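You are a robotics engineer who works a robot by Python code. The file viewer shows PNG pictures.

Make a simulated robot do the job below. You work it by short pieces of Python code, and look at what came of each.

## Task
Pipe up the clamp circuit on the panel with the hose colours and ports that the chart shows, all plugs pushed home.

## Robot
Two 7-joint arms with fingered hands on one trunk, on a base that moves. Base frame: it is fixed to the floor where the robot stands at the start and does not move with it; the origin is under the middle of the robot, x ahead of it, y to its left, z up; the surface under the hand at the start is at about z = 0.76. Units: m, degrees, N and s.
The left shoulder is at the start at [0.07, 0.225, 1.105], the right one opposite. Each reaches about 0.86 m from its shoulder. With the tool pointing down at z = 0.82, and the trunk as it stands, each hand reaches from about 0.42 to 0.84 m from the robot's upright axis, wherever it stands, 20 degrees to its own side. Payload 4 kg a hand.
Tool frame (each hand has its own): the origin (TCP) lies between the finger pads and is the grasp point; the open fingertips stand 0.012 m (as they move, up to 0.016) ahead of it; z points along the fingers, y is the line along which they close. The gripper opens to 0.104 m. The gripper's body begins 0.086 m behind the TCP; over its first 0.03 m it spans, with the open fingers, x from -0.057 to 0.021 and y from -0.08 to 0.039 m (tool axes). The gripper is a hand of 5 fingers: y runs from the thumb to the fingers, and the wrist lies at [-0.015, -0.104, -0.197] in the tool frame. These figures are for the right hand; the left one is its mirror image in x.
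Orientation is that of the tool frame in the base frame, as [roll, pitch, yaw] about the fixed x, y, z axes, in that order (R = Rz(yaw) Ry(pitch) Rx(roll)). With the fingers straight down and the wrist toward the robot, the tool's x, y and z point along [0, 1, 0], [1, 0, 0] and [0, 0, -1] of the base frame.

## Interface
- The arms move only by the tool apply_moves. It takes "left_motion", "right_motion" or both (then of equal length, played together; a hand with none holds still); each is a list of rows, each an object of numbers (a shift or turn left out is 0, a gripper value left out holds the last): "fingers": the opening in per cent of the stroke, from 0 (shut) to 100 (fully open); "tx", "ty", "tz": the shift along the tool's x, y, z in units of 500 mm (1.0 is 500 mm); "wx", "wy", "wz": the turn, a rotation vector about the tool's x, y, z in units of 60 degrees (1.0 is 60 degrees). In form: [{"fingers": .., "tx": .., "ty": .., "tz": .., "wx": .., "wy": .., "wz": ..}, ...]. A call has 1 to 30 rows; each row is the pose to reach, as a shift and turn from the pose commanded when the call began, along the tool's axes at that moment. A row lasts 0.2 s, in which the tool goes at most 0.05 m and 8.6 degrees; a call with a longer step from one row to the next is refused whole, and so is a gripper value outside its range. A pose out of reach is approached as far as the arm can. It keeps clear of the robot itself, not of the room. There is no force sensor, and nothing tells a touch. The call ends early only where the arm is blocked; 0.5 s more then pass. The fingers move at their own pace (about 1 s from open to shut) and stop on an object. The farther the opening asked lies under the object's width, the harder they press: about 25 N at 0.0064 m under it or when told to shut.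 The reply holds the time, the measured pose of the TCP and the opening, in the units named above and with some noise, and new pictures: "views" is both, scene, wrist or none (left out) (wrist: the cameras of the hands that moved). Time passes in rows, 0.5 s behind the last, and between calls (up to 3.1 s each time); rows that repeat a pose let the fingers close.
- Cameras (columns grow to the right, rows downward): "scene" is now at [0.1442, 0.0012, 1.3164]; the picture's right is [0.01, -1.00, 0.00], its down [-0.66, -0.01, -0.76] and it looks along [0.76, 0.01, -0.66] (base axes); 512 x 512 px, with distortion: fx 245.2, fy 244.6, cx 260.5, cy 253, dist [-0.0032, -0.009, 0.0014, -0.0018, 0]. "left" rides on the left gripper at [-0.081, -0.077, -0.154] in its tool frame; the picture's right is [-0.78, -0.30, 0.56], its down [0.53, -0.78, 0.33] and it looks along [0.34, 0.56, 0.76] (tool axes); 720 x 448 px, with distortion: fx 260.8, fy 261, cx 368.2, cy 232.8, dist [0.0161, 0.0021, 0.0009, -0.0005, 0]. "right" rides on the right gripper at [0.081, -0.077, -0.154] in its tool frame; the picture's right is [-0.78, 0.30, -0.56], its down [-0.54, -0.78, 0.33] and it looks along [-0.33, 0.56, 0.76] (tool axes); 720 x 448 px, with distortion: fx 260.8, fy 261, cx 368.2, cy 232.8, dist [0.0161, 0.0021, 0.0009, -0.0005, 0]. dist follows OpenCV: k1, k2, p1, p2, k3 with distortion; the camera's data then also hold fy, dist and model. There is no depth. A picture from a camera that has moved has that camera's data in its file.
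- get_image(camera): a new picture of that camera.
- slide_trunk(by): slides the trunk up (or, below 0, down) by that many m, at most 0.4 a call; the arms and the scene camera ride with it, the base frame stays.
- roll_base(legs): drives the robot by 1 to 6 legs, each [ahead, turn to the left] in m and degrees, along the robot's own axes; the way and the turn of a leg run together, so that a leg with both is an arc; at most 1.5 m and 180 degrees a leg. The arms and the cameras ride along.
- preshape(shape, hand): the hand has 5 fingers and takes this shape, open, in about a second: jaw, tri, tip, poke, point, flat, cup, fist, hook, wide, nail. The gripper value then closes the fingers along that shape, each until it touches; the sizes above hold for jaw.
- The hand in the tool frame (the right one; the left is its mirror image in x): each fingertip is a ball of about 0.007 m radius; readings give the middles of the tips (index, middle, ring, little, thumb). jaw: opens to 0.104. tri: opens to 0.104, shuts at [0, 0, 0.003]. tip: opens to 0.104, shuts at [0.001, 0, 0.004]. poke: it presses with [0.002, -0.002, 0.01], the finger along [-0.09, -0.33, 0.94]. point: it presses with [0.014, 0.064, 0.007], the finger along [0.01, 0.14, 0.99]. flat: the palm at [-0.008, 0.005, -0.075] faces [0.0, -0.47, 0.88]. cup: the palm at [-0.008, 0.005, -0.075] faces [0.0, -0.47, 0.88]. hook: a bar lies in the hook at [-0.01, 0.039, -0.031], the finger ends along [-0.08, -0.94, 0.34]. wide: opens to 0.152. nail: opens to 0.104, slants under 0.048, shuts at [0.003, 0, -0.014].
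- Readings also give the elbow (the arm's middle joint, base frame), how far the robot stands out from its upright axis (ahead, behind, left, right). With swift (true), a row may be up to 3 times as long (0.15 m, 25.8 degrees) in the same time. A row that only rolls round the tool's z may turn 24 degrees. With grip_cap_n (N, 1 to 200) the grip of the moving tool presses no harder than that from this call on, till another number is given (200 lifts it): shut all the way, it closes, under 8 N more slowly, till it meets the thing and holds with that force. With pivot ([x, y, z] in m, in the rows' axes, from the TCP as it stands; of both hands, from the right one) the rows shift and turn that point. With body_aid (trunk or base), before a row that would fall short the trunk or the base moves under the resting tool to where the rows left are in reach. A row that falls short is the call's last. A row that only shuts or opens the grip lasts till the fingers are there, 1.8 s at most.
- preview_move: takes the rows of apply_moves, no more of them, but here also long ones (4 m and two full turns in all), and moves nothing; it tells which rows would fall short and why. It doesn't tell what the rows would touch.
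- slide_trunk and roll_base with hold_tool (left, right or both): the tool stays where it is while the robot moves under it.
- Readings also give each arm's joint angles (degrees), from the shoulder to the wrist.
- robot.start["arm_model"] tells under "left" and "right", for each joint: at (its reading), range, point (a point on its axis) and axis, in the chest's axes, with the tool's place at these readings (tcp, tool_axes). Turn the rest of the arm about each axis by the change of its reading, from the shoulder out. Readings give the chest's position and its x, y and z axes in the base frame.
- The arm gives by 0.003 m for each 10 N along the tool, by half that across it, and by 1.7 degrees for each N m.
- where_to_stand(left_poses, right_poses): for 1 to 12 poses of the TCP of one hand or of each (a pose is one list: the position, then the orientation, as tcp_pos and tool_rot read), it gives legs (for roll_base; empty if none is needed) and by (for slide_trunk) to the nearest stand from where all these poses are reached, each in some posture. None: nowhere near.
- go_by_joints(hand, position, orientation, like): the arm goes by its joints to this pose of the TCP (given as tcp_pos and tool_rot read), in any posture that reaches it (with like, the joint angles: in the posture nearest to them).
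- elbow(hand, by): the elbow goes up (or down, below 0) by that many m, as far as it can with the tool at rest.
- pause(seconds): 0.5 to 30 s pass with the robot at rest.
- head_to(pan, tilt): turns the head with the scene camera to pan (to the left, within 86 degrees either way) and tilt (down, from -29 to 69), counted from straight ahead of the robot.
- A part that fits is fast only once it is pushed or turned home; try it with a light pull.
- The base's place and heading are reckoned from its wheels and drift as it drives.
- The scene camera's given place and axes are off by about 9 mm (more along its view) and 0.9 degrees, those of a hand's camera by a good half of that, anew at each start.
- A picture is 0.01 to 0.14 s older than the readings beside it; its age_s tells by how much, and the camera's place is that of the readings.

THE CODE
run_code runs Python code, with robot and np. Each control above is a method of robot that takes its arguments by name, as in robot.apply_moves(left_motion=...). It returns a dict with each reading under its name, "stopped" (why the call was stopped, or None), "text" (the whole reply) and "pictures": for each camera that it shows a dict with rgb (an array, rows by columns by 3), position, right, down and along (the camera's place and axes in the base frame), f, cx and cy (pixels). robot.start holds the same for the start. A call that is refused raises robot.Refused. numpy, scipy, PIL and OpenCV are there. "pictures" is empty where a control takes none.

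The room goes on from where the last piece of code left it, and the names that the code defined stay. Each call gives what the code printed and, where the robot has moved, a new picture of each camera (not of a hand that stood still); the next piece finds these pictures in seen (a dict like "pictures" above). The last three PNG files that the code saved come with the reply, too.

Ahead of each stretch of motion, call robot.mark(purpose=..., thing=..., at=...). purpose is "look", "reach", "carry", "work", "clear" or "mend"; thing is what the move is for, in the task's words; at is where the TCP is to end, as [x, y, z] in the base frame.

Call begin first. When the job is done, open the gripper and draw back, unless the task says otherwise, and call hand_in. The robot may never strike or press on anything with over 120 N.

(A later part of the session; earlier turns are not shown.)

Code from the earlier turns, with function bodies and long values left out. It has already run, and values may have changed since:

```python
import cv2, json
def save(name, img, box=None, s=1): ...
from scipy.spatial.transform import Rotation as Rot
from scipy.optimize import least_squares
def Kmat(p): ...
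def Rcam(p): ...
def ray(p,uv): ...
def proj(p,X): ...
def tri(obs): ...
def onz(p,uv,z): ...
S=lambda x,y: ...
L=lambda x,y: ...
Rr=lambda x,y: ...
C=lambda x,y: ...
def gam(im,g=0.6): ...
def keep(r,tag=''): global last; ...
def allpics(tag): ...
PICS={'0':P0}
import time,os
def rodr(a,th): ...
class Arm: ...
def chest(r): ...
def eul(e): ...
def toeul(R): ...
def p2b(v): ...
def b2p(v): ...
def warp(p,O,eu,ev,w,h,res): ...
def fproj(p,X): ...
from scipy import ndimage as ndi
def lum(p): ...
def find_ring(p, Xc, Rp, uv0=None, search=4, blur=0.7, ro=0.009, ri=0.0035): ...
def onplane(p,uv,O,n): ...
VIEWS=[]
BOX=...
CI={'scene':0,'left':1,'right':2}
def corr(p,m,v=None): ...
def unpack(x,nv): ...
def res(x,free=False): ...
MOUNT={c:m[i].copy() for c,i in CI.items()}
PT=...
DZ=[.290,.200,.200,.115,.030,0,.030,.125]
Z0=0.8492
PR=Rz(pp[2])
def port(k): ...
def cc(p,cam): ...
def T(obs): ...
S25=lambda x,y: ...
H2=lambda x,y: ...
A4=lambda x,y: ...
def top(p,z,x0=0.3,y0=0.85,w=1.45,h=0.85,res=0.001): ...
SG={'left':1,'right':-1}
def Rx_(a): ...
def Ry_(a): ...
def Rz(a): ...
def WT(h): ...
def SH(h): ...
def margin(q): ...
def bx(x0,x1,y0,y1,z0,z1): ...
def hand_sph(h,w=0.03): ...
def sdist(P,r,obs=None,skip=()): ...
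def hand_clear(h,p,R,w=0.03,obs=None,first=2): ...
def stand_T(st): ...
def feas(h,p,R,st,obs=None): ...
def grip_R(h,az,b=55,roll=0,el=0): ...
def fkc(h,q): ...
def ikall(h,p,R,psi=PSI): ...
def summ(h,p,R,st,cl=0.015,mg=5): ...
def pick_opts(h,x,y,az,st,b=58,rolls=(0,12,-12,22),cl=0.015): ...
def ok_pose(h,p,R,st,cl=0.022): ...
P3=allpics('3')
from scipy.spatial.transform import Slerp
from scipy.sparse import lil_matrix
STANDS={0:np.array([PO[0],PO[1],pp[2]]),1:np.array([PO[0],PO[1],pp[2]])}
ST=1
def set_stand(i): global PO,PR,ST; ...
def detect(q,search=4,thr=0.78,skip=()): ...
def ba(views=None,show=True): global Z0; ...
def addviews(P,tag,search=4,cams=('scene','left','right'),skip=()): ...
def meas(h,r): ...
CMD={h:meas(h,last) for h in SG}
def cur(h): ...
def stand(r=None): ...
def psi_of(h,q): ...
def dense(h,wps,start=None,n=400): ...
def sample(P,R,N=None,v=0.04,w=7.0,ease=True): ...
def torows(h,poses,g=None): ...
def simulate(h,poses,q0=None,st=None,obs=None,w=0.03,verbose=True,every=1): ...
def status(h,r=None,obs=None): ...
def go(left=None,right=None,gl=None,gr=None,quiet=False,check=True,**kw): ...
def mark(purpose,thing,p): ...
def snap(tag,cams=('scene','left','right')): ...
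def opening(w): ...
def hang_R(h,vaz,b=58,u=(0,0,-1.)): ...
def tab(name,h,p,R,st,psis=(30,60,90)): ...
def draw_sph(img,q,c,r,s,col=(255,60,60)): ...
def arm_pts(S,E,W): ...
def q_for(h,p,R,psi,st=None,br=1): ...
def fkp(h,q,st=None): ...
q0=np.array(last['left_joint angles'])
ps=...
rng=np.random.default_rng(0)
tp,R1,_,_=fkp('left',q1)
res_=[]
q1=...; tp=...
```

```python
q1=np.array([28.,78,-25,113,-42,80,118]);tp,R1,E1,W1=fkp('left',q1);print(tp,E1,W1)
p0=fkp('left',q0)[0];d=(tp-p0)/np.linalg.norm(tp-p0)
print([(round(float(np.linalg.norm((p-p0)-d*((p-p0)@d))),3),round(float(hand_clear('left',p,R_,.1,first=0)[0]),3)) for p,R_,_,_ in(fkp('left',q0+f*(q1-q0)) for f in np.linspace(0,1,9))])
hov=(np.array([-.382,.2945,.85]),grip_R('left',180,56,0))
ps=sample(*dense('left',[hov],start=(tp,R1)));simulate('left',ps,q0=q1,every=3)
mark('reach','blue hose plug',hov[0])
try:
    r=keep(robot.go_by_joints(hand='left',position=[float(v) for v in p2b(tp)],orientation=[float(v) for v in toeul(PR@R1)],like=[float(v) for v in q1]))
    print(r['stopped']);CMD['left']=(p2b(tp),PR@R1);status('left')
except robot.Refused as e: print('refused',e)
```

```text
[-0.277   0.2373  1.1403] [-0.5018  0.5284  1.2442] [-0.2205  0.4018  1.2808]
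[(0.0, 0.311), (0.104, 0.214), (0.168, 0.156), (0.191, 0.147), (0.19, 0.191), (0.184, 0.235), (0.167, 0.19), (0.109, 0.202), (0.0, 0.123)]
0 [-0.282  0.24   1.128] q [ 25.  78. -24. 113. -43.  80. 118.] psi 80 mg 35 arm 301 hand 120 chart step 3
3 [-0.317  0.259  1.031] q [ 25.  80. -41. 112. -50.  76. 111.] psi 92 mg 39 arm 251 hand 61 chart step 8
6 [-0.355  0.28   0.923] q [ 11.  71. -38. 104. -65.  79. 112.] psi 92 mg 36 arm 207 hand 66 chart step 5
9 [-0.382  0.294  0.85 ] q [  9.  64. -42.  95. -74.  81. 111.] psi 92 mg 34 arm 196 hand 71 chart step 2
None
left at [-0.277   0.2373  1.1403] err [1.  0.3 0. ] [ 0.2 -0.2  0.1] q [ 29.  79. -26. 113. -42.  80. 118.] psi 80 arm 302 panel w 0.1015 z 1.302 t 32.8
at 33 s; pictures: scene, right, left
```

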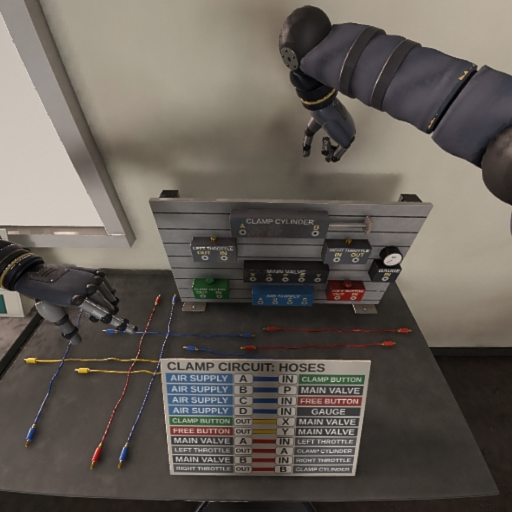

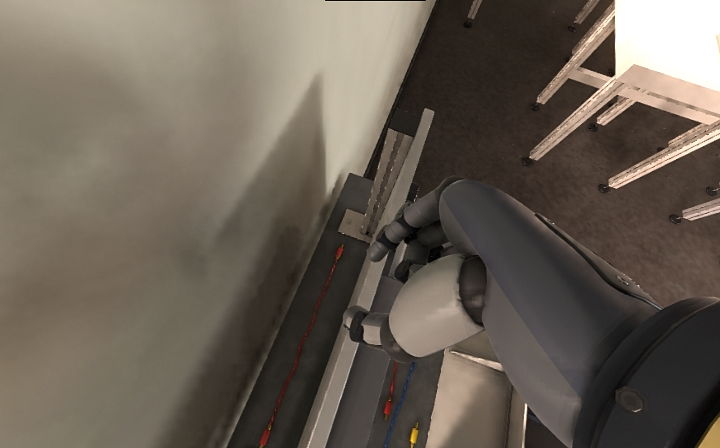

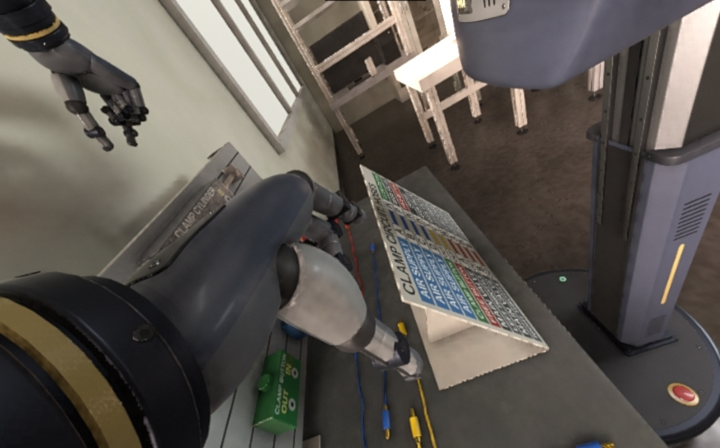

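```python
PICS['5']=dict(seen)
hov=(np.array([-.382,.2945,.825]),grip_R('left',180,56,0))
Rm=Slerp([0,1],Rot.from_matrix([cur('left')[1],hov[1]]))(0.6).as_matrix()
ps=sample(*dense('left',[(np.array([-.345,.285,1.0]),Rm),hov]))
go(left=ps,gl=list(np.linspace(100,opening(.036),len(ps))))
P6=snap('6');print(last['left_fingertips'])
save('a.png',gam(P6['left']['rgb'],0.7),(330,180,510,340),7)
```

```text
left at [-0.382   0.2945  0.825 ] err [ 0.7 -0.1 -0.5] [-0.1  0.2  0. ] q [ 12.  63. -49.  91. -73.  79. 108.] psi 95 arm 195 chart w 0.0326 z 1.302 t 35.4
[[-0.0022, 0.015, 0.0017], [0.0094, -0.0036, -0.0497], [0.0264, -0.0071, -0.0567], [0.0359, -0.008, -0.063], [-0.0012, -0.0185, 0.0016]]
at 35 s; pictures: scene, left, a.png
```

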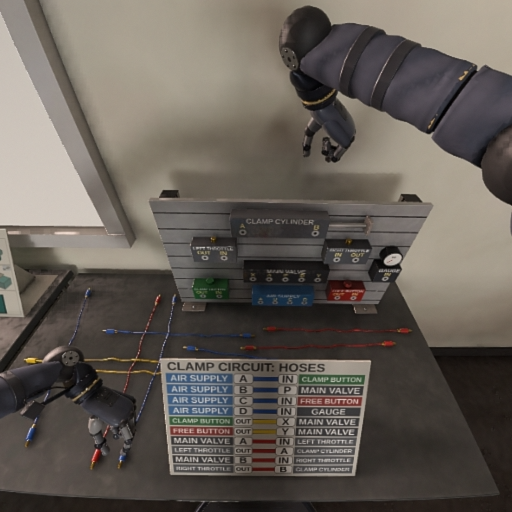

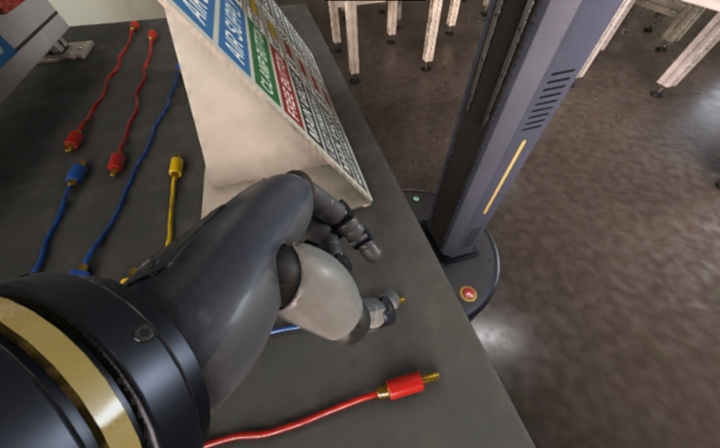

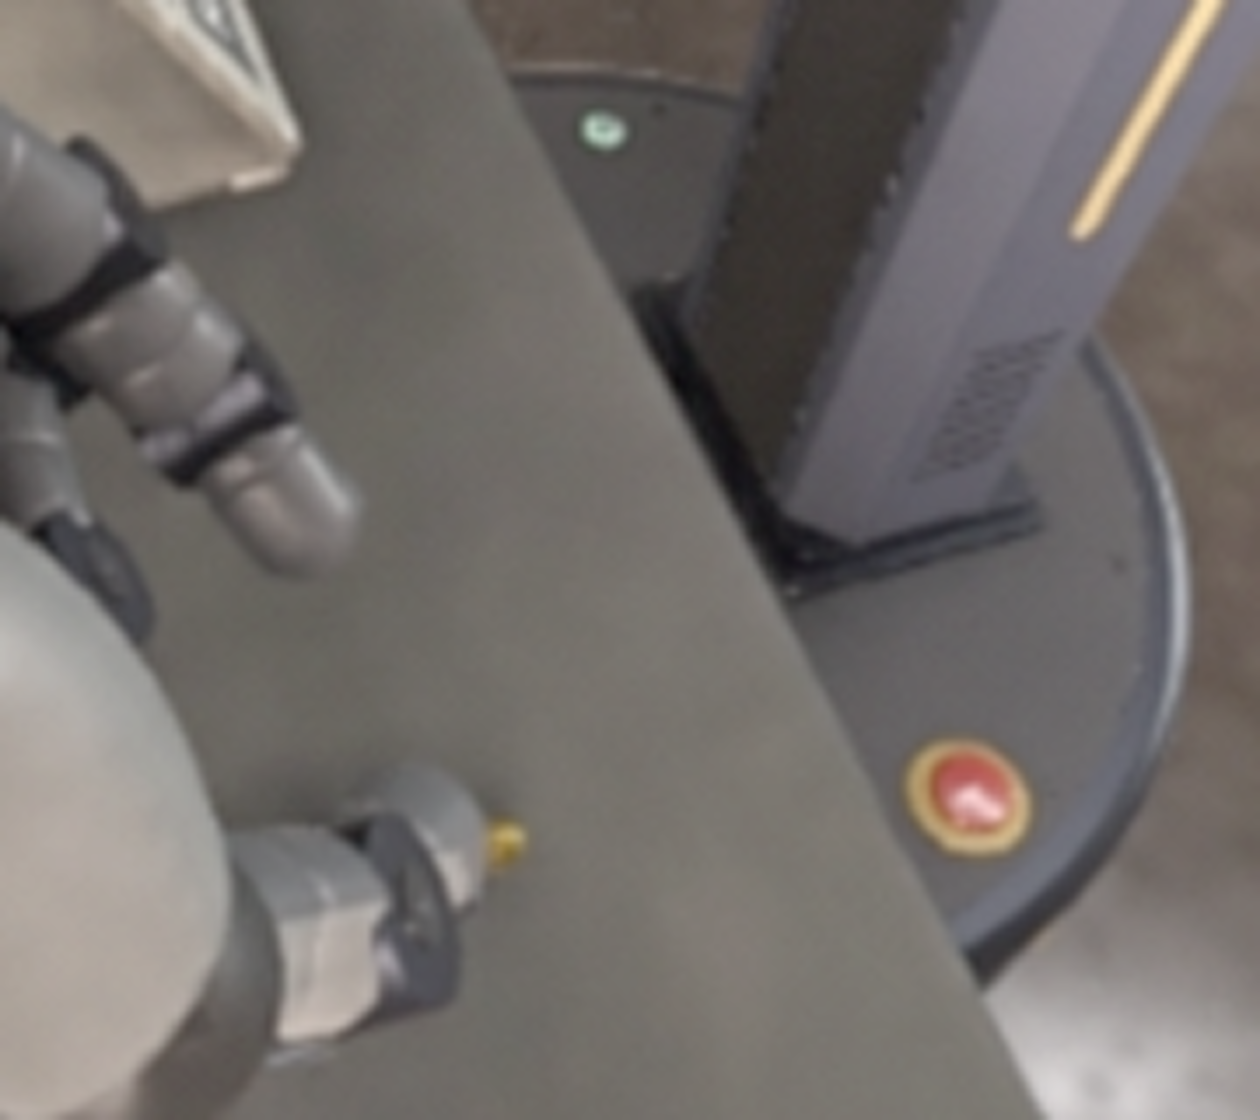

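```python
P6b=snap('6b')
q=cc(P6b['left'],'left');print(b2p(q['position']))
def grid(img,x0,y0,res,step=0.01):
    img=img.copy();h,w=img.shape[:2]
    for y in np.arange(np.ceil((y0-w*res)/step)*step,y0,step):
        u=int(round((y0-y)/res));cv2.line(img,(u,0),(u,8),(255,255,0),1);cv2.putText(img,'%d'%round(y*1000),(u-12,20),0,.38,(255,255,0),1)
    for x in np.arange(np.ceil((x0-h*res)/step)*step,x0,step):
        v=int(round((x0-x)/res));cv2.line(img,(0,v),(8,v),(255,255,0),1);cv2.putText(img,'%d'%round(x*1000),(10,v+4),0,.38,(255,255,0),1)
    return img
ims=[grid(gam(top(p,.768,x0=-.31,y0=.39,w=.125,h=.12,res=.00025),.7),-.31,.39,.00025) for p in(q,cc(P3['left'],'left'),cc(P3['scene'],'scene'))]
save('a.png',np.hstack(ims))
save('b.png',gam(P6b['left']['rgb'],0.7),(340,230,460,410),6)
```

```text
[-0.3595  0.3706  0.9967]
at 35 s; pictures: a.png, b.png
```

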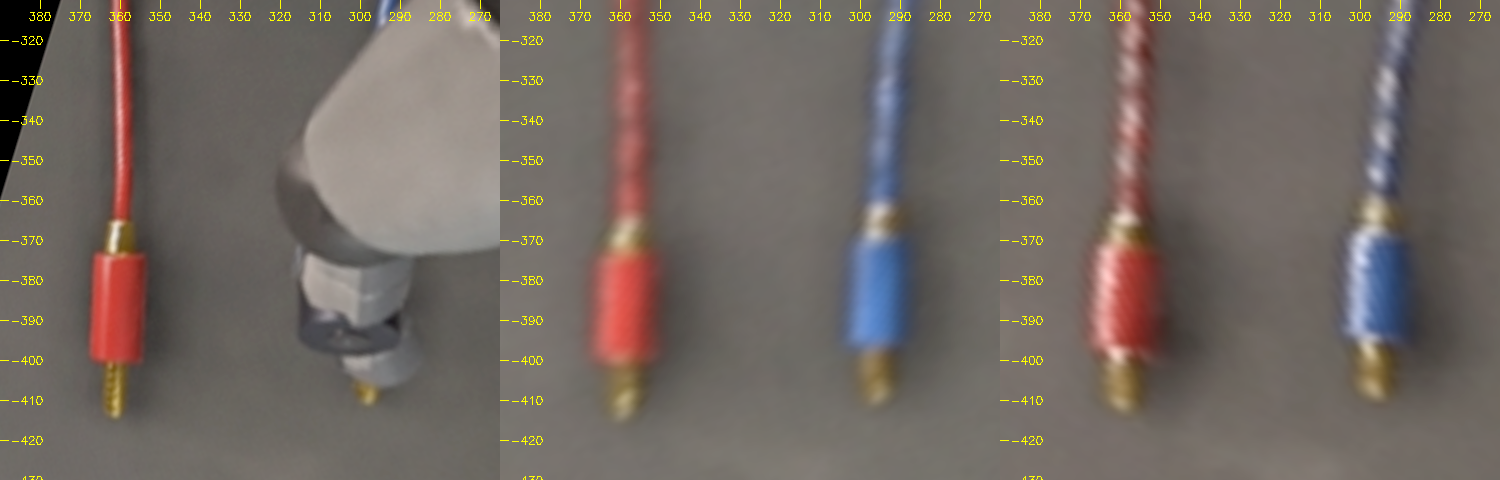

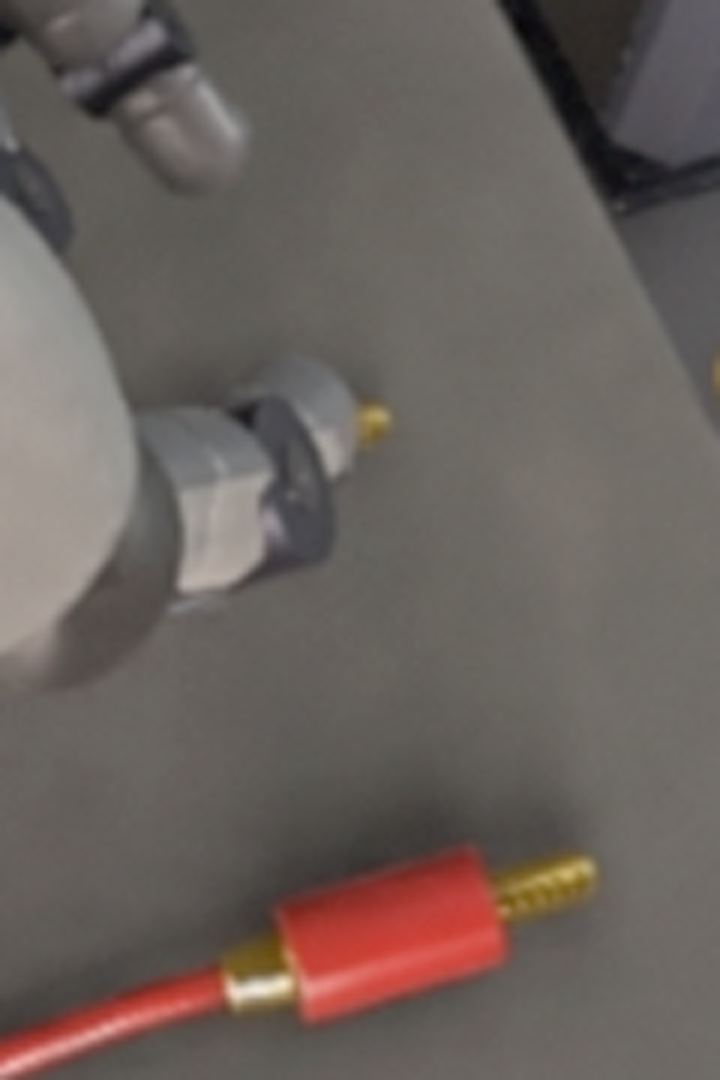

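```python
r=keep(robot.pause(seconds=0.5));P7=snap('7')
ims=[]
for h in SG:
    print(h,r[h+'_grip_width'],r[h+'_fingertips'][0],r[h+'_fingertips'][4]);status(h)
    pm,Rm=np.array(r[h+'_tcp_pos']),eul(r[h+'_tool_rot']);p=P7[h]
    print(' cam in tool',Rm.T@(p['position']-pm),'\n',Rm.T@Rcam(p))
    q=cc(p,h);s=8;img=cv2.resize(gam(q['rgb'],.6),None,fx=s,fy=s,interpolation=cv2.INTER_CUBIC)
    for i in(0,4): draw_sph(img,q,Rm@np.array(r[h+'_fingertips'][i])+pm,.007,s);draw_sph(img,p,Rm@np.array(r[h+'_fingertips'][i])+pm,.007,s,(60,255,60))
    ims.append(img[225*s:335*s,325*s:415*s])
save('a.png',np.hstack(ims))
```

```text
left 0.0352 [-0.0002, 0.0253, 0.0045] [-0.0005, -0.026, 0.0024]
left at [-0.382   0.2945  0.825 ] err [ 0.9  0.1 -0.2] [0.  0.1 0. ] q [ 12.  63. -49.  91. -73.  78. 108.] psi 95 arm 195 chart w 0.0352 z 1.302 t 35.9
 cam in tool [-0.0834 -0.076  -0.1545] 
 [[-0.7759  0.5345  0.3349]
 [-0.2946 -0.7765  0.5568]
 [ 0.5578  0.3334  0.7601]]
right 0.0368 [-0.0003, 0.0255, 0.0043] [-0.001, -0.0258, 0.003]
right at [ 0.06 -0.14  1.31] err [ 0.5 -1.7  0.1] [-0.2 -0.2  0. ] q [ 113.   11.  -95.   57. -104.  106.  -41.] psi 101 arm 233 wall w 0.0368 z 1.302 t 35.9
 cam in tool [ 0.0807 -0.0771 -0.1524] 
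 [[-0.7773 -0.5331 -0.3342]
 [ 0.294  -0.7775  0.556 ]
 [-0.5563  0.3339  0.761 ]]
at 36 s; pictures: scene, a.png
```

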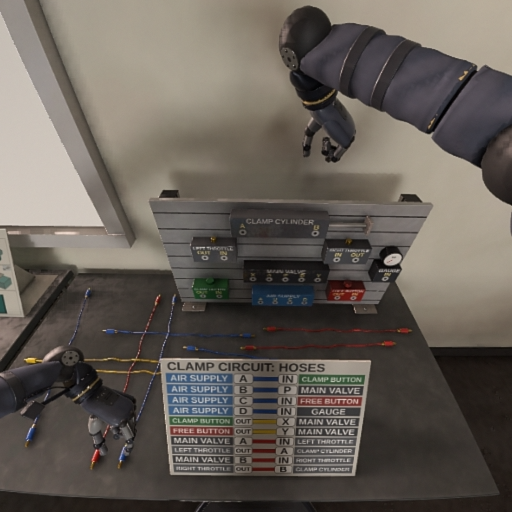

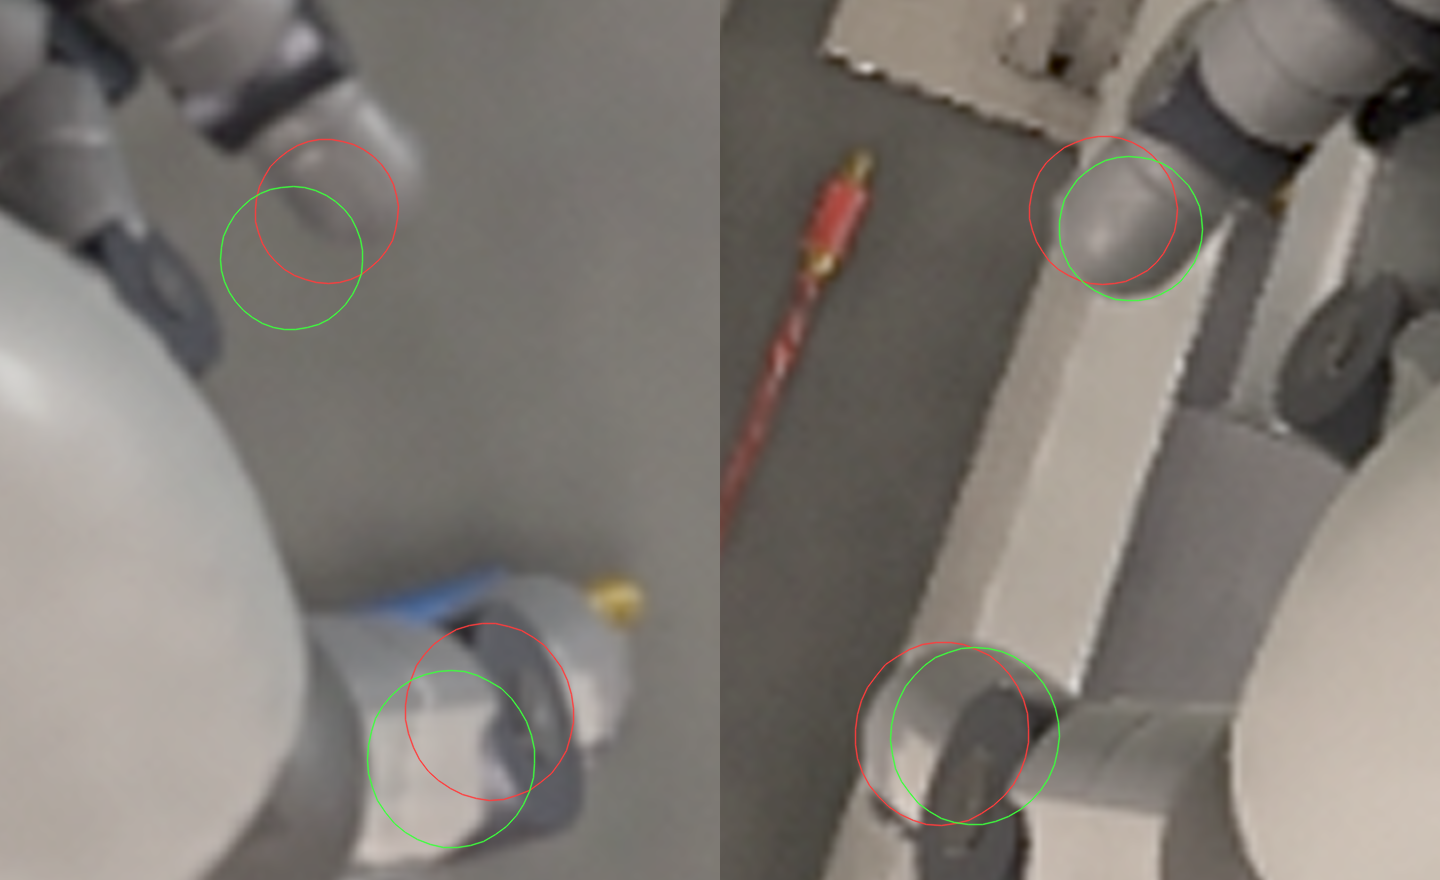

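```python
def nomcam(h):
    s=-SG[h];R=Rot.from_matrix(np.array([[-0.7766,s*0.2943,-s*0.557],[-s*0.5338,-0.777,0.3336],[-s*0.3345,0.5564,0.7605]]).T).as_matrix()
    return np.array([s*.081,-.077,-.154]),R
def setpose(p,pos,R):
    q=dict(p);q.update(position=np.array(pos),right=R[:,0],down=R[:,1],along=R[:,2]);return q
def toolcam(h,p=None):
    t,R=nomcam(h);return setpose(p or P7[h],t,R)
TIPOBS=[('left',[-.0002,.0255,.0043],(367.7,245.3)),('left',[0,-.026,.0026],(392.6,307.7)),('right',[0,.0255,.0043],(375.9,252.3)),('right',[-.0005,-.026,.0028],(353.3,316.4))]
def ba(views=None,show=True):
    global Z0
    views=views or VIEWS;sts=sorted({V['st'] for V in views});nv=len(views);ns=len(sts);n0=19+3*ns
    loc=[np.array([[0,PT[k],DZ[BOX[k]]] for k in V['det']]) for V in views];uvs=[np.array([d[0] for d in V['det'].values()]) for V in views]
    ws=[np.array([0.15 if d[1]>0.88 else 0.28 for d in V['det'].values()])[:,None] for V in views]
    tc={h:toolcam(h) for h in SG};o0=18+2*len(TIPOBS)
    def f(x):
        m=x[:18].reshape(3,6);v=x[n0:].reshape(nv,6)
        out=[(m[0]/np.array([.005,.005,.008,.009,.009,.009])),(m[1:]/np.array([.003,.003,.004,.006,.006,.006])).ravel()]
        out+=[(fproj(corr(tc[h],m[CI[h]]),np.array(X))[0]-uv)/0.7 for h,X,uv in TIPOBS]
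        for i,V in enumerate(views):
            s=x[19+3*sts.index(V['st']):][:3];q=corr(V['p'],m[CI[V['cam']]],v[i])
            out+=[v[i]/np.array([.001]*3+[.0015]*3),((fproj(q,loc[i]@Rz(s[2]).T+[s[0],s[1],x[18]])-uvs[i])/ws[i]).ravel()]
        return np.concatenate(out)
    x0=np.r_[np.concatenate([MOUNT[c] for c in CI]),Z0,np.concatenate([STANDS[s] for s in sts]),np.concatenate([V.get('v',np.zeros(6)) for V in views])]
    n=len(f(x0));Sp=lil_matrix((n,len(x0)));Sp[:,:n0]=1;o=o0
    for i in range(nv): k=6+2*len(loc[i]);Sp[o:o+k,n0+6*i:n0+6*i+6]=1;o+=k
    from scipy.optimize._numdiff import approx_derivative,group_columns
    Sp=Sp.tocsr();g=group_columns(Sp)
    s=least_squares(f,x0,jac=lambda x:approx_derivative(f,x,method='2-point',abs_step=1e-7,sparsity=(Sp,g)).toarray(),loss='soft_l1',f_scale=2.5,x_scale=0.001)
    x=s.x;Z0=x[18]
    for c,i in CI.items(): MOUNT[c]=x[6*i:6*i+6].copy()
    for j,k in enumerate(sts): STANDS[k]=x[19+3*j:22+3*j].copy()
    for i,V in enumerate(views): V['v']=x[n0+6*i:n0+6*i+6].copy()
    set_stand(ST)
    if show:
        print('ba med %.2f out %d/%d Z0 %.4f'%(np.median(np.abs(s.fun)),(np.abs(s.fun)>4).sum(),n,Z0),'stand',STANDS[ST][:2],np.degrees(STANDS[ST][2]).round(2),'tips',(s.fun[18:o0]*.7).round(1))
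        for c in CI: print(' ',c,(MOUNT[c][:3]*1000).round(1),np.degrees(MOUNT[c][3:]).round(2))
ba()
def snap(tag,cams=('scene','left','right')):
    out={}
    for c in cams:
        p=robot.get_image(camera=c)['pictures'][c]
        if c in SG:
            t,R=nomcam(c);pc,Rc=CMD[c];pm,Rm=meas(c,last)
            pos=0.5*(pc+Rc@t)+0.3*(pm+Rm@t)+0.2*p['position'];Rn=Rot.from_matrix([Rc@R,Rm@R,Rcam(p)]).mean().as_matrix()
            if np.linalg.norm(pos-p['position'])<0.006: p=setpose(p,pos,Rn)
            else: print('pose mismatch',c,pos-p['position'])
        out[c]=p
    PICS[tag]=out;return out
P7=snap('7');q=cc(P7['left'],'left')
ims=[grid(gam(top(p,.7665,x0=-.31,y0=.39,w=.125,h=.12,res=.00025),.7),-.31,.39,.00025) for p in(q,cc(P3['left'],'left'),cc(P3['scene'],'scene'))]
save('a.png',np.hstack(ims))
```

```text
ba med 0.21 out 2/436 Z0 0.8479 stand [ 0.6963 -0.0582] -14.71 tips [ 1.5 -0.1 -2.4  0.2 -1.8 -0.2  0.9  0.4]
  scene [-1.2 -0.4 -0.8] [-0.71  0.23 -0.89]
  left [-6.  4.  2.] [-0.75  0.09 -0.49]
  right [0.  0.6 4.5] [-0.28  0.13  0.36]
at 36 s; pictures: a.png
```

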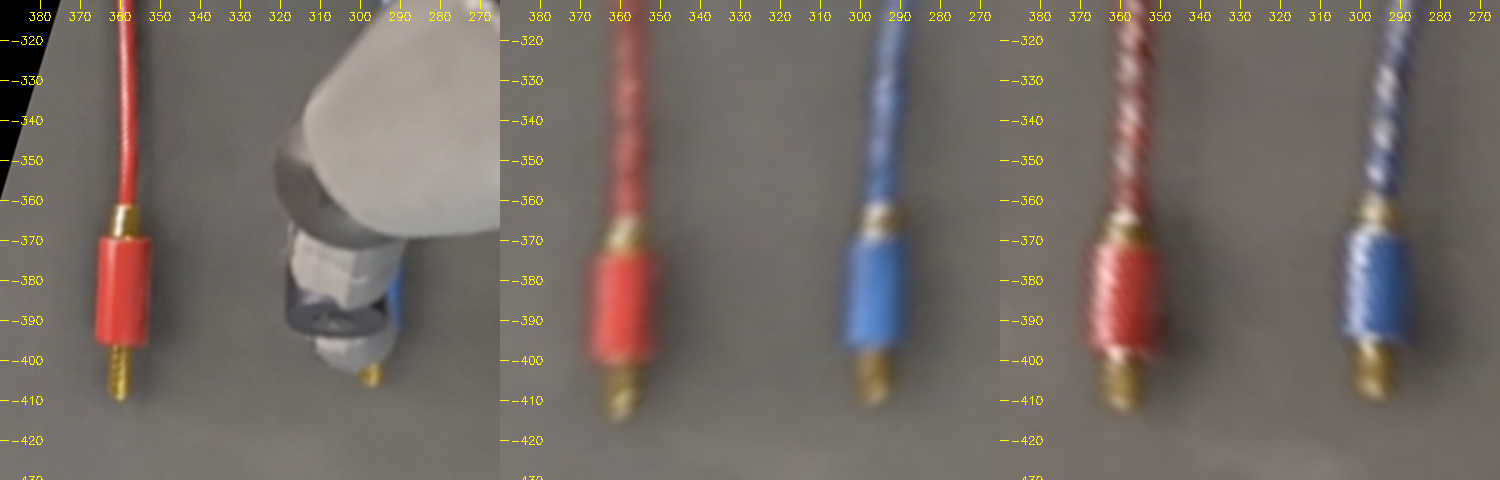

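```python
CT=np.array([0,0,0.0033])   # middle between the two fingertip balls, tool frame
def at(P,R): return (np.asarray(P,float)-R@CT,R)
Rg=grip_R('left',179,56,0);tgt=at([-.3785,.2965,.768],Rg)
mark('reach','blue hose plug',tgt[0])
go(left=sample(*dense('left',[tgt]),v=0.02))
P8=snap('8',('left',));print(last['left_fingertips'])
def zoom(h,P,s=8,box=None,g=.7):
    box=box or((335,235,435,335) if h=='left' else(310,240,410,340));im=gam(P[h]['rgb'],g)[box[1]:box[3],box[0]:box[2]]
    return cv2.resize(im,None,fx=s,fy=s,interpolation=cv2.INTER_CUBIC)
save('a.png',zoom('left',P8))
```

```text
left at [-0.3767  0.2965  0.7707] err [ 1.  -0.9  1.6] [-0.   0.3 -0. ] q [ 14.  55. -51.  79. -76.  80. 101.] psi 92 arm 148 table w 0.0362 z 1.302 t 37.3
[[-0.0002, 0.0253, 0.0045], [0.009, -0.004, -0.047], [0.0245, -0.0072, -0.055], [0.0364, -0.0084, -0.0619], [-0.0011, -0.0253, 0.0022]]
at 37 s; pictures: scene, left, a.png
```

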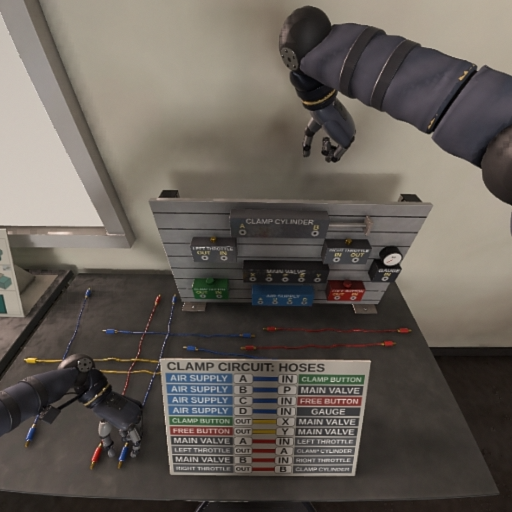

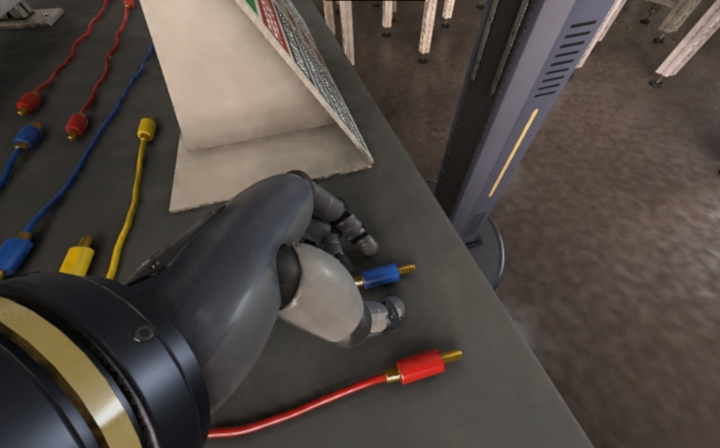

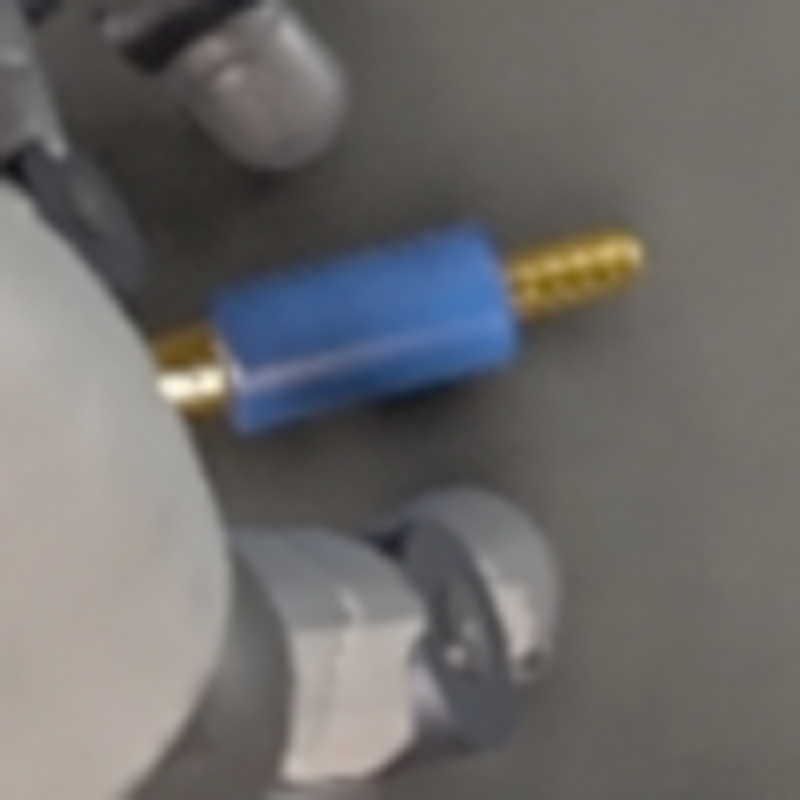

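```python
from scipy.optimize import minimize
RB,LB,RP,LP=0.0065,0.013,0.0025,0.027
def feat(p,col):
    k='_f'+col
    if k not in p:
        I=np.asarray(p['rgb'],np.float32)/255;R,G,B=I[...,0],I[...,1],I[...,2]
        F={'brass':np.minimum(R,G*1.15)-B,'yellow':np.minimum(R,G*1.15)-B,'blue':B-R,'red':R-G}[col]
        p[k]=ndi.spline_filter(F,3)
    return p[k]
def contour(q,c,u):
    """silhouette samples: points, outward directions, part (0 body, 1 brass)"""
    w=q['position']-c;w=w/np.linalg.norm(w);n=np.cross(u,w);n/=np.linalg.norm(n);m=np.cross(n,u);P=[];N=[];K=[]
    for sg in(1,-1):
        for s in np.linspace(-.011,.011,9): P.append(c+u*s+sg*RB*n);N.append(sg*n);K.append(0)
        for s in np.linspace(.0155,.024,7): P.append(c+u*s+sg*RP*n);N.append(sg*n);K.append(1)
    up=u-w*(u@w);up/=np.linalg.norm(up)
    for a in np.linspace(-1.1,1.1,5): d=np.cos(a)*up+np.sin(a)*n;P.append(c+u*(LP-RP)+RP*d);N.append(d);K.append(1)
    sf=-np.sign(u@w)
    for sg in(1,-1):
        for a in(-1.0,-.7,.7,1.0): P.append(c+sg*u*LB+RB*(np.sin(a)*n+np.cos(a)*m*sg*sf));N.append(sg*up);K.append(0)
    return np.array(P),np.array(N),np.array(K)
def pscore(q,c,u,col,d=0.8):
    P,N,K=contour(q,c,u);uv=fproj(q,np.vstack([P,P+1e-3*N]));a=uv[:len(P)];nn=uv[len(P):]-a;nn/=np.linalg.norm(nn,axis=1)[:,None];tot=0
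    for k,cl in((0,col),(1,'brass')):
        F=feat(q,cl);i=K==k;pts=np.vstack([a[i]-d*nn[i],a[i]+d*nn[i]]);v=ndi.map_coordinates(F,pts.T[::-1],order=3,prefilter=False,mode='nearest');e=v[:i.sum()]-v[i.sum():]
        tot+=np.sum(np.arcsinh(e/0.06))
    return tot
def basis(u):
    a=np.cross(u,[0,0,1.]) if abs(u[2])<.9 else np.cross(u,[1.,0,0]);a/=np.linalg.norm(a);return a,np.cross(a,u)
def fitplug(qs,c0,u0,col,prior=None,span=0.004,aspan=8,n=250,seed=0):
    """qs: cameras in the same frame as c0,u0; prior(c,u)-> cost"""
    c0=np.array(c0,float);u0=np.array(u0,float);u0/=np.linalg.norm(u0);a,b=basis(u0);rg=np.random.default_rng(seed)
    def un(x):
        u=u0+(x[3]*a+x[4]*b)*0.05;return c0+x[:3]*1e-3,u/np.linalg.norm(u)
    def f(x,d):
        c,u=un(x);return -sum(pscore(q,c,u,col,d) for q in qs)+(prior(c,u) if prior else 0)
    X=np.vstack([np.zeros(5),np.c_[rg.uniform(-1,1,(n,3))*span*1e3,rg.uniform(-1,1,(n,2))*np.radians(aspan)/.05]]);v=[f(x,2.0) for x in X];best=None
    for i in np.argsort(v)[:3]:
        x=X[i]
        for d in(1.8,0.8):
            s=minimize(f,x,args=(d,),method='BFGS',options=dict(eps=1e-3,gtol=0.05,maxiter=40));x=s.x
        if best is None or s.fun<best[0]: best=(s.fun,x)
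    c,u=un(best[1]);return c,u,[round(pscore(q,c,u,col),0) for q in qs]
def inpanel(q):
    r=setpose(q,b2p(q['position']),PR.T@Rcam(q));return r
def cp(P,h): return inpanel(cc(P[h],h))
def crop(q,c,u=None,half=0.035,size=420,marks=(),g=.7,plugs=()):
    d=np.linalg.norm(c-q['position']);uv=fproj(q,c)[0];a,b=basis((c-q['position'])/d)
    r=max(np.abs(fproj(q,np.array([c+half*a,c+half*b]))-uv).max(),12);s=size/(2*r);M=np.array([[s,0,size/2-s*uv[0]],[0,s,size/2-s*uv[1]]])
    img=cv2.warpAffine(gam(q['rgb'],g),M,(size,size),flags=cv2.INTER_CUBIC);tf=lambda X:(fproj(q,X)@M[:,:2].T+M[:,2])
    for c_,u_ in([(c,u)] if u is not None else [])+list(plugs):
        for x in tf(contour(q,c_,u_)[0]): cv2.circle(img,(int(x[0]),int(x[1])),1,(0,255,0),-1)
    for X in marks:
        for x in tf(X): cv2.circle(img,(int(x[0]),int(x[1])),1,(255,0,255),-1)
    return img
q7,q8=cp(P7,'left'),cp(P8,'left');ims=[]
for n,c0,u0,col in[('R1n',[-.383,.3593,.7665],[-1,0,0],'red'),('Y2r',[-.192,.043,.7665],[0,-1,0],'yellow'),('B2n',[-.38,.2965,.7665],[-1,0,0],'blue')]:
    qs=[q7,q8,cp(P3,'scene'),cp(P3,'left')] if n=='R1n' else [q7,q8,cp(P3,'right'),cp(P3,'left')] if n=='Y2r' else [q8,cp(P3,'scene'),cp(P3,'left')]
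    t0=time.time();c,u,s=fitplug(qs,c0,u0,col);print(n,c,u,s,round(time.time()-t0,1))
    for q in qs:
        c1,u1,s1=fitplug([q],c,u,col,prior=lambda c_,u_:((c_[2]-.7665)/2e-4)**2+(u_[2]/.01)**2,n=60);print('   single',c1,u1,s1)
    ims.append(crop(q8,c,u))
save('a.png',np.hstack(ims))
```

```text
R1n [-0.3832  0.3592  0.7647] [-0.9979  0.0472  0.0432] [np.float64(74.0), np.float64(74.0), np.float64(63.0), np.float64(60.0)] 4.8
   single [-0.3824  0.3594  0.7665] [-0.9989  0.0461  0.0002] [np.float64(75.0)]
   single [-0.3823  0.3592  0.7665] [-0.9988  0.0488  0.0004] [np.float64(76.0)]
   single [-0.385   0.3593  0.7665] [-0.9989  0.0476 -0.    ] [np.float64(68.0)]
   single [-0.3867  0.3598  0.7665] [-1.     -0.0058 -0.    ] [np.float64(77.0)]
Y2r [-0.1918  0.0443  0.7683] [-0.0119 -0.9994 -0.0336] [np.float64(52.0), np.float64(51.0), np.float64(69.0), np.float64(62.0)] 4.9
   single [-0.1897  0.0436  0.7665] [-0.0045 -1.     -0.0003] [np.float64(59.0)]
   single [-0.1904  0.0444  0.7665] [-0.0062 -1.      0.    ] [np.float64(57.0)]
   single [-0.1927  0.0429  0.7665] [-0.0141 -0.9999 -0.0002] [np.float64(77.0)]
   single [-0.1917  0.0432  0.7665] [-0.0208 -0.9998 -0.0003] [np.float64(62.0)]
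B2n [-0.3807  0.2961  0.7649] [-0.9989  0.0464  0.0084] [np.float64(59.0), np.float64(66.0), np.float64(58.0)] 3.8
   single [-0.3791  0.2967  0.7665] [-0.999   0.0446  0.0003] [np.float64(67.0)]
   single [-0.3818  0.296   0.7665] [-0.9986  0.0521  0.    ] [np.float64(68.0)]
   single [-0.3833  0.2967  0.7665] [-1.     -0.0008  0.    ] [np.float64(70.0)]
at 37 s; pictures: a.png
```

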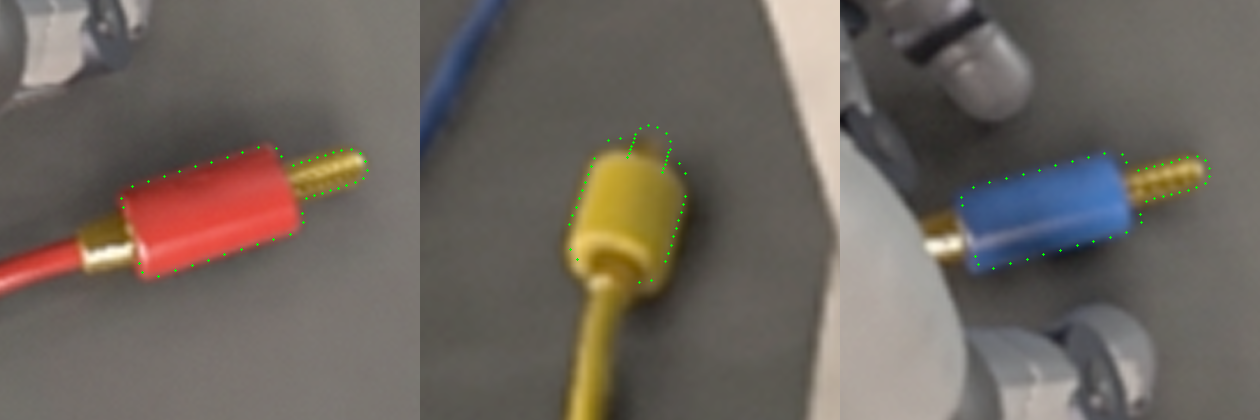

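```python
def grip(h,val,**kw):
    r=keep(robot.apply_moves(**{h+'_motion':[{'fingers':val}]},**kw));print(h,'width',r[h+'_grip_width'],r[h+'_fingertips'][0],r[h+'_fingertips'][4],r['stopped'],r['time'])
def intool(P,h): return corr(toolcam(h,P[h]),MOUNT[h])
def utool(h,b): return np.array([-SG[h]*np.sin(np.radians(b)),0,np.cos(np.radians(b))])
def inhand(P,h,col,b=56,c0=None,u0=None,show=True):
    q=intool(P,h);u0=utool(h,b) if u0 is None else u0;c0=CT+0.0015*u0 if c0 is None else c0
    c,u,s=fitplug([q],c0,u0,col,prior=lambda c,u:(c[1]/7e-4)**2+(u[1]/.05)**2+(((c-CT)-u*((c-CT)@u))**2).sum()/.002**2,aspan=15)
    if show: print(h,'in hand c',(c*1000).round(1),'b %.1f yaw %.1f'%(np.degrees(np.arctan2(abs(u[0]),u[2])),np.degrees(np.arcsin(u[1]))),'tip px',fproj(q,c+LP*u)[0].round(1),'centre px',fproj(q,c)[0].round(1),s)
    return c,u,crop(q,c,u)
grip('left',0)
P9=snap('9',('left',));c,u,im=inhand(P9,'left','blue');save('a.png',np.hstack([im,zoom('left',P9,4.2)]))
```

```text
left width 0.0241 [0.0006, 0.0203, 0.0041] [-0.0011, -0.0182, 0.0027] None 38.0
left in hand c [ 0.5 -0.4  5.7] b 55.0 yaw -1.1 tip px [414.6 266.2] centre px [379.8 275.3] [np.float64(64.0)]
at 38 s; pictures: scene, left, a.png
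```

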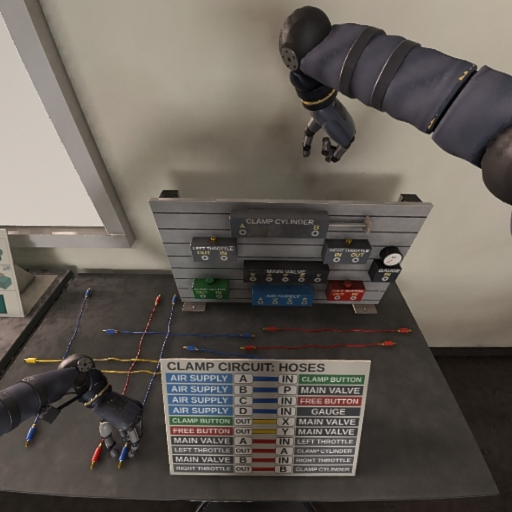

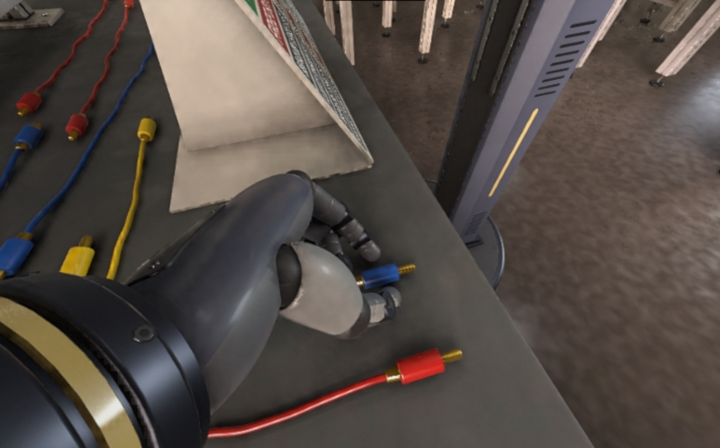

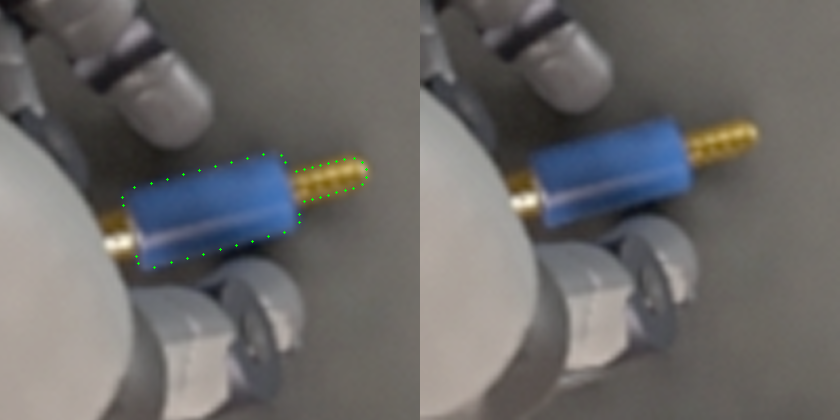

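```python
r=keep(robot.pause(seconds=0.5));h='left';print(r[h+'_grip_width'],r[h+'_fingertips']);status(h)
P9=snap('9',('left',));c,u,im=inhand(P9,'left','blue');save('a.png',np.hstack([im,zoom('left',P9,4.2)]))
```

```text
0.008 [[-0.001, 0.013, 0.0051], [0.009, -0.004, -0.047], [0.0245, -0.0072, -0.055], [0.0364, -0.0084, -0.0619], [-0.0019, -0.0129, 0.0039]]
left at [-0.3767  0.2965  0.7707] err [ 1.1 -0.4  1.9] [ 0.   0.2 -0. ] q [ 14.  56. -51.  79. -76.  80. 102.] psi 93 arm 148 table w 0.0080 z 1.302 t 38.5
left in hand c [ 0.8 -0.8  6.6] b 54.9 yaw -1.3 tip px [415.1 267.2] centre px [380.4 276.2] [np.float64(51.0)]
at 39 s; pictures: scene, left, a.png
```

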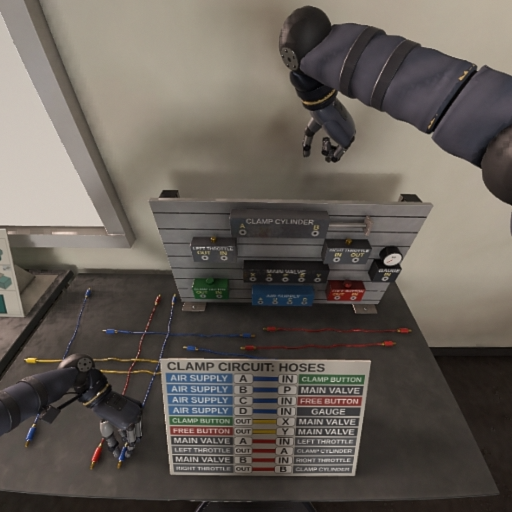

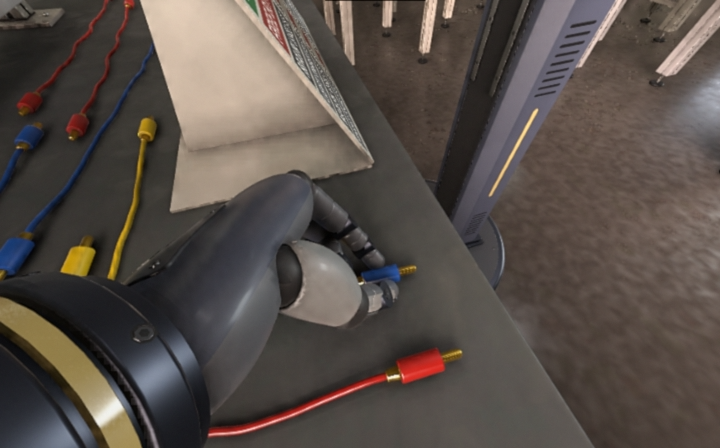

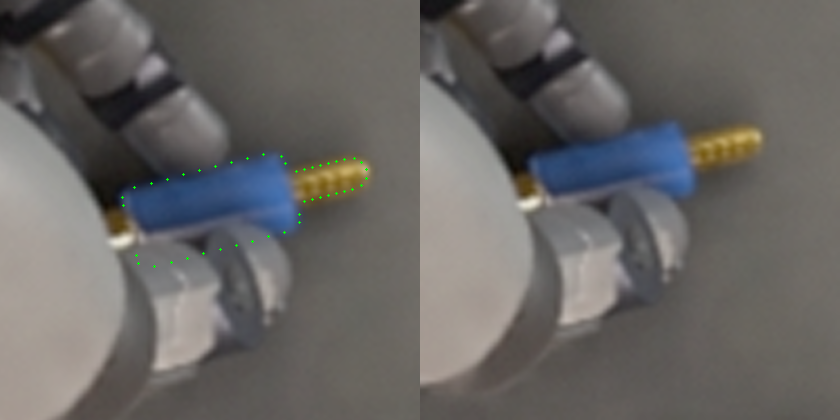

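```python
CT=np.array([0,0,0.0042])
st=stand()
for el in(60,90):
    for az in(180,135,90,45,0): tab('el%d az%d'%(el,az),'left',[-.2,.17,1.535],grip_R('left',az,56,0,el),st,psis=(40,70,100))
for va in(-150,-135,-115,-95): tab('hang%d'%va,'right',[-.2,.17,1.09],hang_R('right',va,56),st,psis=(40,70,100))
```

```text
el60 az180 e 54 h174 [  90   24  -37  -10  115 -130] c207 | [ 101   31  -67    9  115 -144] c209 | [ 117   32 -105   30  120 -160] c211
el60 az135 e 44 h158 [  93    4  -37   19  137 -111] c189 | [ 101   10  -65   34  141 -126] c190 | [ 112   12  -97   50  150 -142] c192
el60 az90  e 69 h266 [ 85  -6 -37  51 131 -93] c214 | [  97    4  -61   64  144 -106] c247 | [ 114    9  -89   78  162 -120] c233
el60 az45  e103 h375 [ 78 -10 -37  78 121 -93] c180 | [ 93   4 -55  93 143 -96] c195 | [116  14 -80 137 167 -70] c190
el60 az0   e133 h396 [ 80  -6 -29 121 127 -97] c76 | [ 95  14 -43 151 146 -70] c76 | [ 120   31  -68 -152  146  -15] c70
el90 az180 e 78 h181 [  70   31  -31    0   89 -113] c181 | [  86   42  -62   21   92 -130] c191 | [ 112   44 -106   44  103 -148] c201
el90 az135 e 69 h170 [ 76  13 -37  21 110 -95] c159 | [  88   23  -65   38  118 -110] c174 | [ 107   26  -99   55  131 -126] c184
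el90 az90  e 83 h204 [ 72   3 -40  47 111 -77] c145 | [ 86  14 -64  62 126 -89] c202 | [ 107   18  -95   78  147 -100] c219
el90 az45  e110 h286 [ 65   0 -43  75 103 -68] c105 | [ 83  13 -62  89 126 -71] c209 | [109  20 -89 113 153 -63] c212
el90 az0   e138 h348 [ 63   5 -38 117 101 -63] c99 | [ 82  23 -55 131 124 -47] c112 | [112  33 -84 165 141 -12] c107
hang-150   e115 h 68 [  41    6  -62 -144   59  123] c25 | [  64   13  -82 -146   45  148] c94 | [  90   11 -107 -161   32 -172] c156
hang-135   e109 h 55 [  43    8  -57 -120   58  100] c26 | [  64   16  -79 -115   37  114] c100 | [  90   15 -106 -127   13  146] c158
hang-115   e 97 h 66 [ 47   6 -54 -94  67  71] c24 | [ 66  15 -76 -75  46  69] c108 | [  89   14 -105  -33   26   44] c144
hang-95    e 80 h 68 [ 53   0 -52 -79  84  50] c40 | [ 68   8 -76 -56  67  43] c90 | [  88    8 -104  -22   53   24] c90
at 39 s; pictures: none, as the robot has not moved
```

```python
for el in(0,25):
    for az in(45,0,-30):
        for roll in(-25,10): tab('e%d a%d r%d'%(el,az,roll),'left',[-.13,.25,1.40],grip_R('left',az,56,roll,el),st,psis=(70,100,130))
for va in(-135,-115,-95): tab('hang%d'%va,'right',[-.15,.25,.97],hang_R('right',va,56),st,psis=(40,70,100))
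```

```text
e0 a45 r-25 e 81 h222 [  95   17  -61  126  167 -115] c254 | [ 115   22  -93 -116  164  -19] c259 | [ 133   17 -120  -87  146  -10] c210
e0 a45 r10 e 90 h262 [ 103   26  -57 -116  163    6] c270 | [127  32 -93 -86 141  15] c246 | [ 147   26 -123  -70  121    9] c198
e0 a0 r-25 e116 h262 [ 92  29 -53 178 155 -91] c204 | [ 122   38  -89 -125  141  -43] c197 | [ 149   32 -120 -102  119  -31] c171
e0 a0 r10  e109 h262 [ 105   42  -54 -114  141  -34] c220 | [139  48 -99 -92 115 -26] c210 | [ 166   37 -135  -77   92  -29] c179
e0 a-30 r-25 e130 h267 [  94   47  -49 -144  130  -80] c167 | [ 138   55  -99 -121  107  -58] c160 | [ 171   43 -138 -109   84  -47] c147
e0 a-30 r10 e113 h252 [ 110   57  -60 -102  115  -60] c231 | [ 158   57 -120  -85   88  -58] c221 | [ 181   40 -154  -69   65  -64] c188
e25 a45 r-25 e 90 h239 [  87   17  -62  108  159 -107] c232 | [ 110   22  -94 -144  169  -19] c251 | [ 129   16 -121  -96  151   11] c220
e25 a45 r10 e105 h260 [  93   24  -56 -176  166  -29] c242 | [ 120   31  -89 -107  148   24] c227 | [ 143   26 -119  -87  125   28] c191
e25 a0 r-25 e127 h258 [ 84  31 -55 159 148 -80] c178 | [ 116   40  -90 -143  144  -27] c173 | [ 145   33 -122 -116  123   -5] c160
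e25 a0 r10 e129 h261 [  95   47  -49 -132  134  -27] c170 | [ 138   55  -99 -110  108   -9] c163 | [ 171   43 -138  -99   83   -3] c149
e25 a-30 r-25 e141 h268 [  83   54  -46 -158  119  -62] c153 | [ 137   62 -106 -139  103  -33] c147 | [ 172   46 -146 -130   83  -15] c138
e25 a-30 r10 e129 h251 [ 101   72  -56 -111   91  -47] c210 | [ 181   65 -147 -100   62  -39] c202 | [ 195   42 -172  -92   37  -35] c180
hang-135   e 77 h 22 [  42   -3  -65 -112   41   77] c4 | [ 58   1 -87 -98  24  86] c50 | [  77   -3 -113  -51    4   64] c70
hang-115   e 61 h 41 [ 48  -8 -61 -87  58  45] c19 | [ 61  -4 -84 -60  44  40] c65 | [  76   -6 -111  -17   34   19] c96
hang-95    e 28 h 14 [ 58 -21 -57 -78  81  18] c46 | [ 65 -18 -82 -50  75  15] c44 | [  73  -19 -110  -17   70    8] c43
at 39 s; pictures: none, as the robot has not moved
```

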